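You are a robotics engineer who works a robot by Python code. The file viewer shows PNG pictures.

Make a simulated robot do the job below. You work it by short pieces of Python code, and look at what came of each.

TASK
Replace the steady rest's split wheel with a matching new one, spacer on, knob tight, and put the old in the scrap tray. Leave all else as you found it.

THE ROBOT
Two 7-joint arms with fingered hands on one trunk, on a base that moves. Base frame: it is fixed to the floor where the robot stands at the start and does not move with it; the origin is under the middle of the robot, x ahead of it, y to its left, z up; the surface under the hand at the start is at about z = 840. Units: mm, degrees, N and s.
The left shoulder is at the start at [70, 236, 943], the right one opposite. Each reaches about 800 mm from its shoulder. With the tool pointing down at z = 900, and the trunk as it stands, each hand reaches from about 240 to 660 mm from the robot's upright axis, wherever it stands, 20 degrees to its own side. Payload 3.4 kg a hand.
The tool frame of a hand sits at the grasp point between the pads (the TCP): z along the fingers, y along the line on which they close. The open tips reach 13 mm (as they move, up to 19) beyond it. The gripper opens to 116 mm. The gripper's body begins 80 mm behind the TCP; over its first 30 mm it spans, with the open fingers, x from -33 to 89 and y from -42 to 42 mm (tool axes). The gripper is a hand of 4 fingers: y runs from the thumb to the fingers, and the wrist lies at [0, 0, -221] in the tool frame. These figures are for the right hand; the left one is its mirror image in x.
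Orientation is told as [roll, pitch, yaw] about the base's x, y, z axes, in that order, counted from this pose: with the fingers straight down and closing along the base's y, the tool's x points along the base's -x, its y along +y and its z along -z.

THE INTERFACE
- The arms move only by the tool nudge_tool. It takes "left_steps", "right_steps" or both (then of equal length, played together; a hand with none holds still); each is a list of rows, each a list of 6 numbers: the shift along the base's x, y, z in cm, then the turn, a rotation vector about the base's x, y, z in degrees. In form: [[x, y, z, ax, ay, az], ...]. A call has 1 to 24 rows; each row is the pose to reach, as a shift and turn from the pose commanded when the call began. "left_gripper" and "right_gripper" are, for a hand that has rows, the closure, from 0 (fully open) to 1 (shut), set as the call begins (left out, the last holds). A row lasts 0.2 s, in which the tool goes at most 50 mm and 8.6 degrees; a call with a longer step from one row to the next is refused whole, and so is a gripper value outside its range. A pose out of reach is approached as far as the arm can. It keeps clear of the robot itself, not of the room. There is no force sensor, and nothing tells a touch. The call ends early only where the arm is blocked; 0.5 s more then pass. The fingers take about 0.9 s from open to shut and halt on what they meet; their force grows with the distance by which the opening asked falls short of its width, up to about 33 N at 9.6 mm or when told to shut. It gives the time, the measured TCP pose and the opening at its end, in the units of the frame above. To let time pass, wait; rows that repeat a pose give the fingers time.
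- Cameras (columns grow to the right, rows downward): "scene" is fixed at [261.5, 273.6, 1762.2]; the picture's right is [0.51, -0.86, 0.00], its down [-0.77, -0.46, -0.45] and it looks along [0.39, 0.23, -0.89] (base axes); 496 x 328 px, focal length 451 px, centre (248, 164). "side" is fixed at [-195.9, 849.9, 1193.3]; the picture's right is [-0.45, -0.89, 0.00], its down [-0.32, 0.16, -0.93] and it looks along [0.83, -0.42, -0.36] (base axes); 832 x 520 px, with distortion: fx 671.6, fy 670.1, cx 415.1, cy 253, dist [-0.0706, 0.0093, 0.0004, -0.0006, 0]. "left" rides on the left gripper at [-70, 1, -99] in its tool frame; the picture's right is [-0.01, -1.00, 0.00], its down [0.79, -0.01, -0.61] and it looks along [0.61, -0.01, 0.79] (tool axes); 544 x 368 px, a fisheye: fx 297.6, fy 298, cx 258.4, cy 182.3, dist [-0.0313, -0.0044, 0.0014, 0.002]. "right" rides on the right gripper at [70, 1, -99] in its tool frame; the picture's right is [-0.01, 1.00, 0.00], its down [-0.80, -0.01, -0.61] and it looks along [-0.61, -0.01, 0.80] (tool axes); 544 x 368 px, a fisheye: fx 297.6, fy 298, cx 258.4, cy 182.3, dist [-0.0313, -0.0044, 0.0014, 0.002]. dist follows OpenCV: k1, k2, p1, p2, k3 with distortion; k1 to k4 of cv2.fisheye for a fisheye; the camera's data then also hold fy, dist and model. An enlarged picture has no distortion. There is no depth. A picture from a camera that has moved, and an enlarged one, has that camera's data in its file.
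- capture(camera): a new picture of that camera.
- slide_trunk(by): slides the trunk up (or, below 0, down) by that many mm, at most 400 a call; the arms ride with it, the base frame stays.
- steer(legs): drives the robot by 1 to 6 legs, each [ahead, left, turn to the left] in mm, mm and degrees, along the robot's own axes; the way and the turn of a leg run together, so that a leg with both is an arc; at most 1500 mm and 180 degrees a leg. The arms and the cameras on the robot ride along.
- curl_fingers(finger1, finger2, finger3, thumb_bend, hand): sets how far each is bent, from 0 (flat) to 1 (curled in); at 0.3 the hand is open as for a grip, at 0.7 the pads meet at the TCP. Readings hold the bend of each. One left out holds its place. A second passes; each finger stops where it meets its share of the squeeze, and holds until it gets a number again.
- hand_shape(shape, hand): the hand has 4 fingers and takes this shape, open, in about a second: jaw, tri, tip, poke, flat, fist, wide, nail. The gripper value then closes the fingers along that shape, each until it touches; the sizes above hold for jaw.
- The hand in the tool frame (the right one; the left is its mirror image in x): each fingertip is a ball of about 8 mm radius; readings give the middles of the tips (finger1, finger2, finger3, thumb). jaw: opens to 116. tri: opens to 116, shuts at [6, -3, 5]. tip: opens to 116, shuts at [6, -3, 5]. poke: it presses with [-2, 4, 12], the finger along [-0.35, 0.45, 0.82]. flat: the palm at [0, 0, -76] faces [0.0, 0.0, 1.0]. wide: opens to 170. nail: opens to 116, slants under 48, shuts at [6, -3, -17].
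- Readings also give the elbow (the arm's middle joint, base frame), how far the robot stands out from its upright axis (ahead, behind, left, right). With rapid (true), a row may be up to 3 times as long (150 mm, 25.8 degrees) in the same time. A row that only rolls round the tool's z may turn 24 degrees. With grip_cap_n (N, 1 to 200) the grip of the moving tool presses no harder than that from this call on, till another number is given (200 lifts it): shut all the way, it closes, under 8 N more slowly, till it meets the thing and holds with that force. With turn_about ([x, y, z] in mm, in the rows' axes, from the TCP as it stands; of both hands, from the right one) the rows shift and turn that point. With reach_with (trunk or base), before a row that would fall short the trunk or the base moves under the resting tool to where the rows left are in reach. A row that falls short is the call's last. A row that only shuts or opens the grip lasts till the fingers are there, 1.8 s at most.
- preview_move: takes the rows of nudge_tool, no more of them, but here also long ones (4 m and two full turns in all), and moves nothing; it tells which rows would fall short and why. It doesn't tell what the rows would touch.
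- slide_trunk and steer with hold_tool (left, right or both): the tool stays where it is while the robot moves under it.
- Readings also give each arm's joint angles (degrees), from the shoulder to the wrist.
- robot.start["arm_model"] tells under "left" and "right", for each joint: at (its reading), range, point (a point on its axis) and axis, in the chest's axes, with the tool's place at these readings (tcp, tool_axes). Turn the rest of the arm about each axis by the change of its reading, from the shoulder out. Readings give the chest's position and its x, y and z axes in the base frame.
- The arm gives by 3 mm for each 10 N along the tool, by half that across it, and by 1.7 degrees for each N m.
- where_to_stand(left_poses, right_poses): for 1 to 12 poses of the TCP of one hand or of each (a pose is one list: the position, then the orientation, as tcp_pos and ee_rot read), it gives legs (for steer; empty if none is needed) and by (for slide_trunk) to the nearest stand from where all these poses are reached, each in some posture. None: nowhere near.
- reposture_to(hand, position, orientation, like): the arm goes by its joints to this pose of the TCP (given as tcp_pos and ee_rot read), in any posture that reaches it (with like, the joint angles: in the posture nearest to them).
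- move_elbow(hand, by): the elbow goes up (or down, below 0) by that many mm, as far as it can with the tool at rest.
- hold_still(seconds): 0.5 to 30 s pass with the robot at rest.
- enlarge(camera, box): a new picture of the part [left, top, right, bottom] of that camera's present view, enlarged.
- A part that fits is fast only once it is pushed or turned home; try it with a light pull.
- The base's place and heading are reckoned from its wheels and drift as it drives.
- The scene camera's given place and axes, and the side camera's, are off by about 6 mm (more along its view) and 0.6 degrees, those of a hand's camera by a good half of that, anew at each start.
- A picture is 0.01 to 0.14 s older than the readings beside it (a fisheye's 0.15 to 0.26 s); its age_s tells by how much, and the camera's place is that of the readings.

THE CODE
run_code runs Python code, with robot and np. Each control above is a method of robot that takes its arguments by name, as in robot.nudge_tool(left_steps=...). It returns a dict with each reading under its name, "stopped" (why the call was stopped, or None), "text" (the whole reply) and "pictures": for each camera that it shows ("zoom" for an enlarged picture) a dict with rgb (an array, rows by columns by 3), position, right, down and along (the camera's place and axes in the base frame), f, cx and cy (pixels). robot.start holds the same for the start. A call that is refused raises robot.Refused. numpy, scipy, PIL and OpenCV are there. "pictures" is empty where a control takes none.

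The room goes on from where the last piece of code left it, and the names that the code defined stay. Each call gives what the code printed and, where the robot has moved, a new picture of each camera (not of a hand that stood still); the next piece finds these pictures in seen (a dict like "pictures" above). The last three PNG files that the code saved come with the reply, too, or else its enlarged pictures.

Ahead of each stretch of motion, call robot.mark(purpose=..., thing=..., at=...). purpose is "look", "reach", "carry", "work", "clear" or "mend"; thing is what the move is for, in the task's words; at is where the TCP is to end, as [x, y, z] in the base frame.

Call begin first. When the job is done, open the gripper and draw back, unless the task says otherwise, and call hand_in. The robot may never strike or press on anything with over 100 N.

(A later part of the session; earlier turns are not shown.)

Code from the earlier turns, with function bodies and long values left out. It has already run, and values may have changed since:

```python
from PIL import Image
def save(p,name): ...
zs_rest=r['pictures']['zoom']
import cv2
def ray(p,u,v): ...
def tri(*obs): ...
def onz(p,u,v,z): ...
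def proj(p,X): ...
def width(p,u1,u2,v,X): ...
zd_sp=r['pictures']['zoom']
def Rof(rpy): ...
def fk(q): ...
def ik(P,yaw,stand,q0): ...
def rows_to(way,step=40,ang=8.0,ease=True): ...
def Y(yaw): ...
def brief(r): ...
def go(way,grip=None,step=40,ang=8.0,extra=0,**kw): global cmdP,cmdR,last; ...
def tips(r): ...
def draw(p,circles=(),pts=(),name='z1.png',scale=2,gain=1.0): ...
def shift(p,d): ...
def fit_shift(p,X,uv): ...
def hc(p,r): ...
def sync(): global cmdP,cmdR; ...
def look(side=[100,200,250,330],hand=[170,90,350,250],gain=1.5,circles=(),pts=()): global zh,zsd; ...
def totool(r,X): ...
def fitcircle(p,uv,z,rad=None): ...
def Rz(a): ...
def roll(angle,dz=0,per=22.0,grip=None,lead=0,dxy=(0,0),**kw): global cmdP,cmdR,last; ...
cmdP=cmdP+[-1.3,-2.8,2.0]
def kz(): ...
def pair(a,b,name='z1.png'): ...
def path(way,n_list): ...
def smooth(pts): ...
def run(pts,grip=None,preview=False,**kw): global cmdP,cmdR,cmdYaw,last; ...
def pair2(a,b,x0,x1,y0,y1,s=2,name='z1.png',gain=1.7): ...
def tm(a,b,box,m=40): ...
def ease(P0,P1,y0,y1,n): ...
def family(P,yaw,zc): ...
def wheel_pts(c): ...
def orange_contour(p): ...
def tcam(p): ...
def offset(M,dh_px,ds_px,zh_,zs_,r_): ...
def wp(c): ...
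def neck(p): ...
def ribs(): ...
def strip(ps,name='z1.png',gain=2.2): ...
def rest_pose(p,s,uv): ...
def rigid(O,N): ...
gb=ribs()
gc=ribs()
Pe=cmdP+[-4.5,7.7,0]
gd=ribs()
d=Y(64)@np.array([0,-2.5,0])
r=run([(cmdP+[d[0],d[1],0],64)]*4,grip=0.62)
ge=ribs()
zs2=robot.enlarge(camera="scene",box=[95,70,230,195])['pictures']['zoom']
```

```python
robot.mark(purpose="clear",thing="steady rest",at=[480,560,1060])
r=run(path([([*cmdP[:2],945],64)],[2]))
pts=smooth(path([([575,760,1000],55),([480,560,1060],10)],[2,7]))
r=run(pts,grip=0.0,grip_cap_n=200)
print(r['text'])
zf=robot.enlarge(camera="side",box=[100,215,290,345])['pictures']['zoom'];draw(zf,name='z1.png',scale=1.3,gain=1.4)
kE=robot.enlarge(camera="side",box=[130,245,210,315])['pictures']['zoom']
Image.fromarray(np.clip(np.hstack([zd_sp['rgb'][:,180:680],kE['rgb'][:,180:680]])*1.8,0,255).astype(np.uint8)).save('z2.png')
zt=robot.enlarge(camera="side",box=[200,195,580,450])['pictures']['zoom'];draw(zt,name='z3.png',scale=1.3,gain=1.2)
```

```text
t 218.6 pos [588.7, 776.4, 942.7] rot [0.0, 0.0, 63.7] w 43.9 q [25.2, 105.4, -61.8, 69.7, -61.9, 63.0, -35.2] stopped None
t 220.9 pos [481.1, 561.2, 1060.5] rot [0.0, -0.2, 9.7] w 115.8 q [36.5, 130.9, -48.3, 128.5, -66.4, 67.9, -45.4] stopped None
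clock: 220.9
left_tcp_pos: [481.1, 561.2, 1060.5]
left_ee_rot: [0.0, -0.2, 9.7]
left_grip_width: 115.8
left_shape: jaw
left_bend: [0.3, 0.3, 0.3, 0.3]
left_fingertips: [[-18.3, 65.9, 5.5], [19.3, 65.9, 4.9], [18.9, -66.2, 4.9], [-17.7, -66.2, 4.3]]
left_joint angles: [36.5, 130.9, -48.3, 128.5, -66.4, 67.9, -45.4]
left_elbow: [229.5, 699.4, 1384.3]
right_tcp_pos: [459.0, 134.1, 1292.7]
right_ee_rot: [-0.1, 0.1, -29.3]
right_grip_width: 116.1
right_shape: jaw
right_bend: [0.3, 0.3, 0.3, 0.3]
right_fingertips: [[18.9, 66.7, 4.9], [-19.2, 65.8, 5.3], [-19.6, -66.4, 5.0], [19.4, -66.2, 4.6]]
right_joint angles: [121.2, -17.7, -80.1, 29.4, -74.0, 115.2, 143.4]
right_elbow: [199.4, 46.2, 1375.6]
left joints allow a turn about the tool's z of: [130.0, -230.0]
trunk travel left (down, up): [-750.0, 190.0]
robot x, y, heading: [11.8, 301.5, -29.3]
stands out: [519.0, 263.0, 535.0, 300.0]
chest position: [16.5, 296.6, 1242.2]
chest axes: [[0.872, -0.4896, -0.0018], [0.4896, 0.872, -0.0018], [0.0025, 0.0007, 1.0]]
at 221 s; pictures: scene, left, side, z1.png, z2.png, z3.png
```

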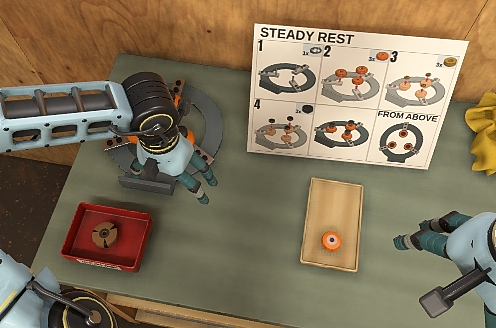

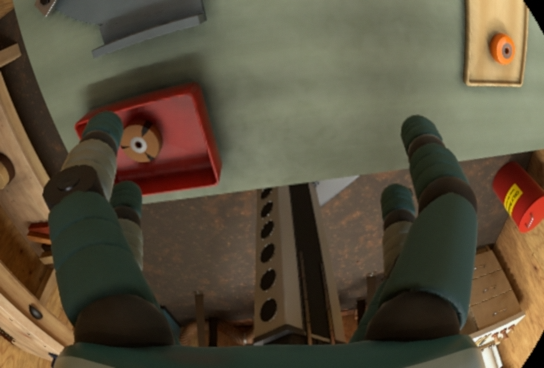

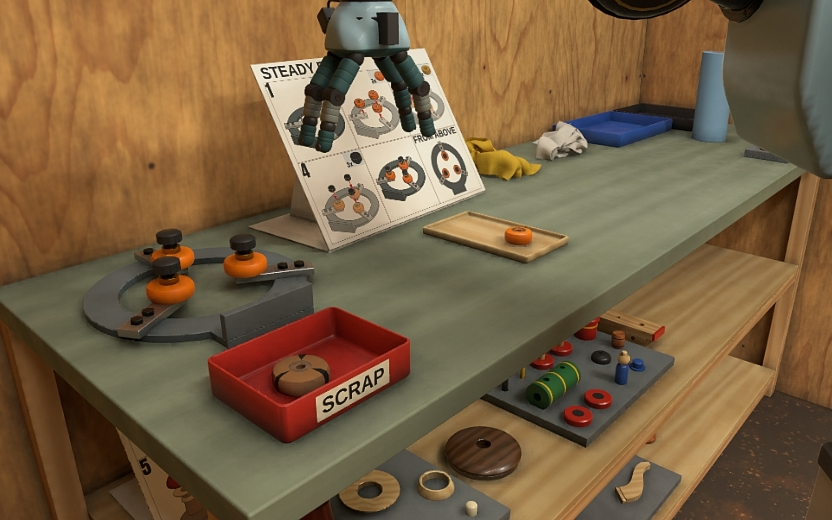

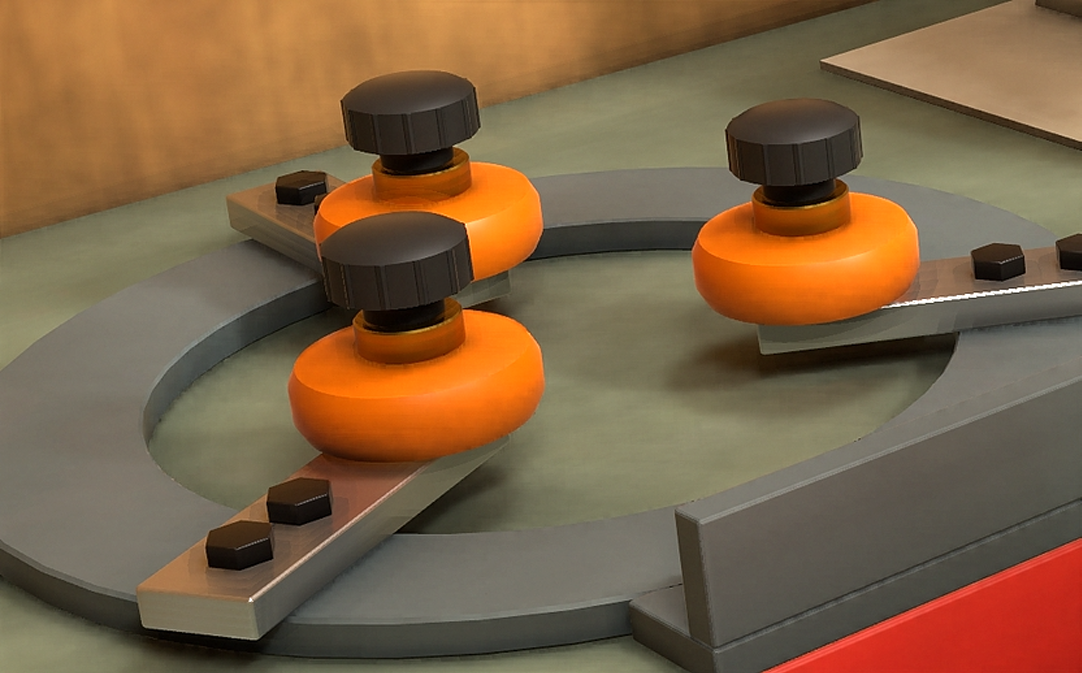

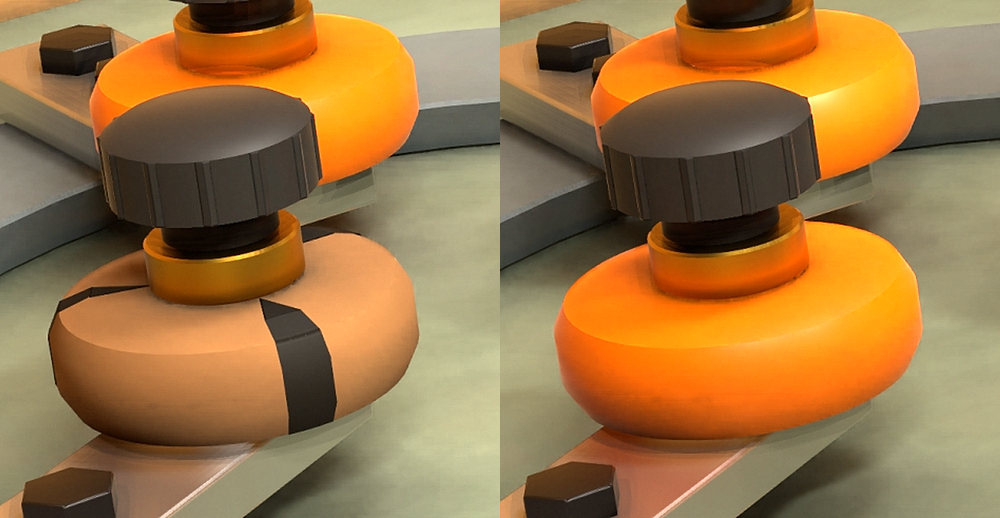

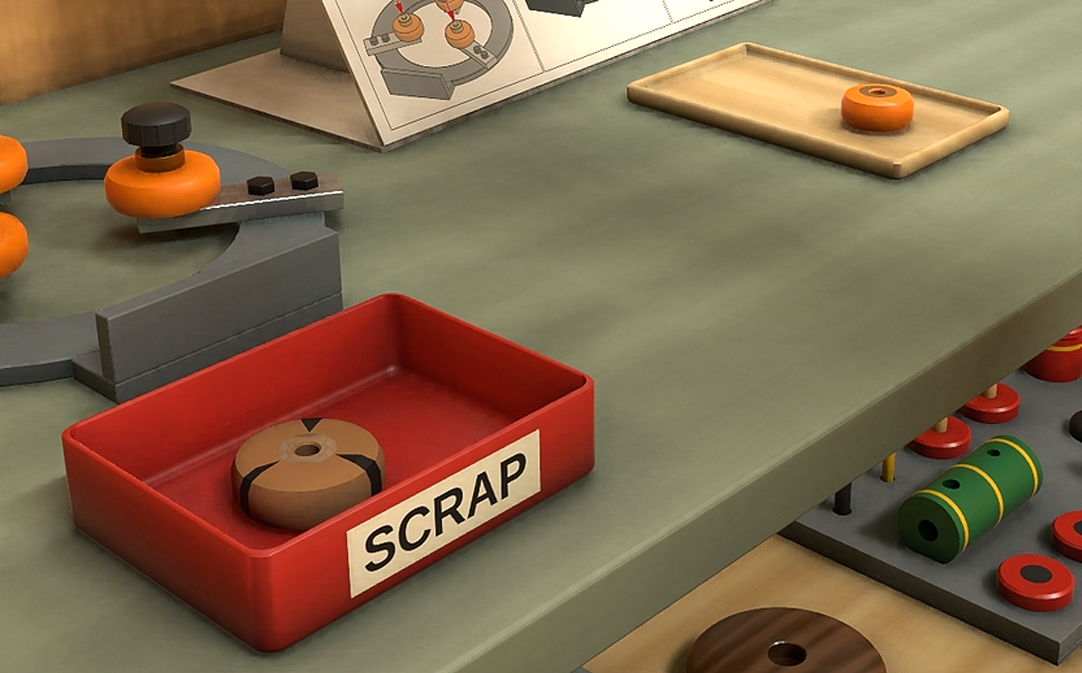

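Request:
hand_in()

```text
Handed in.
```

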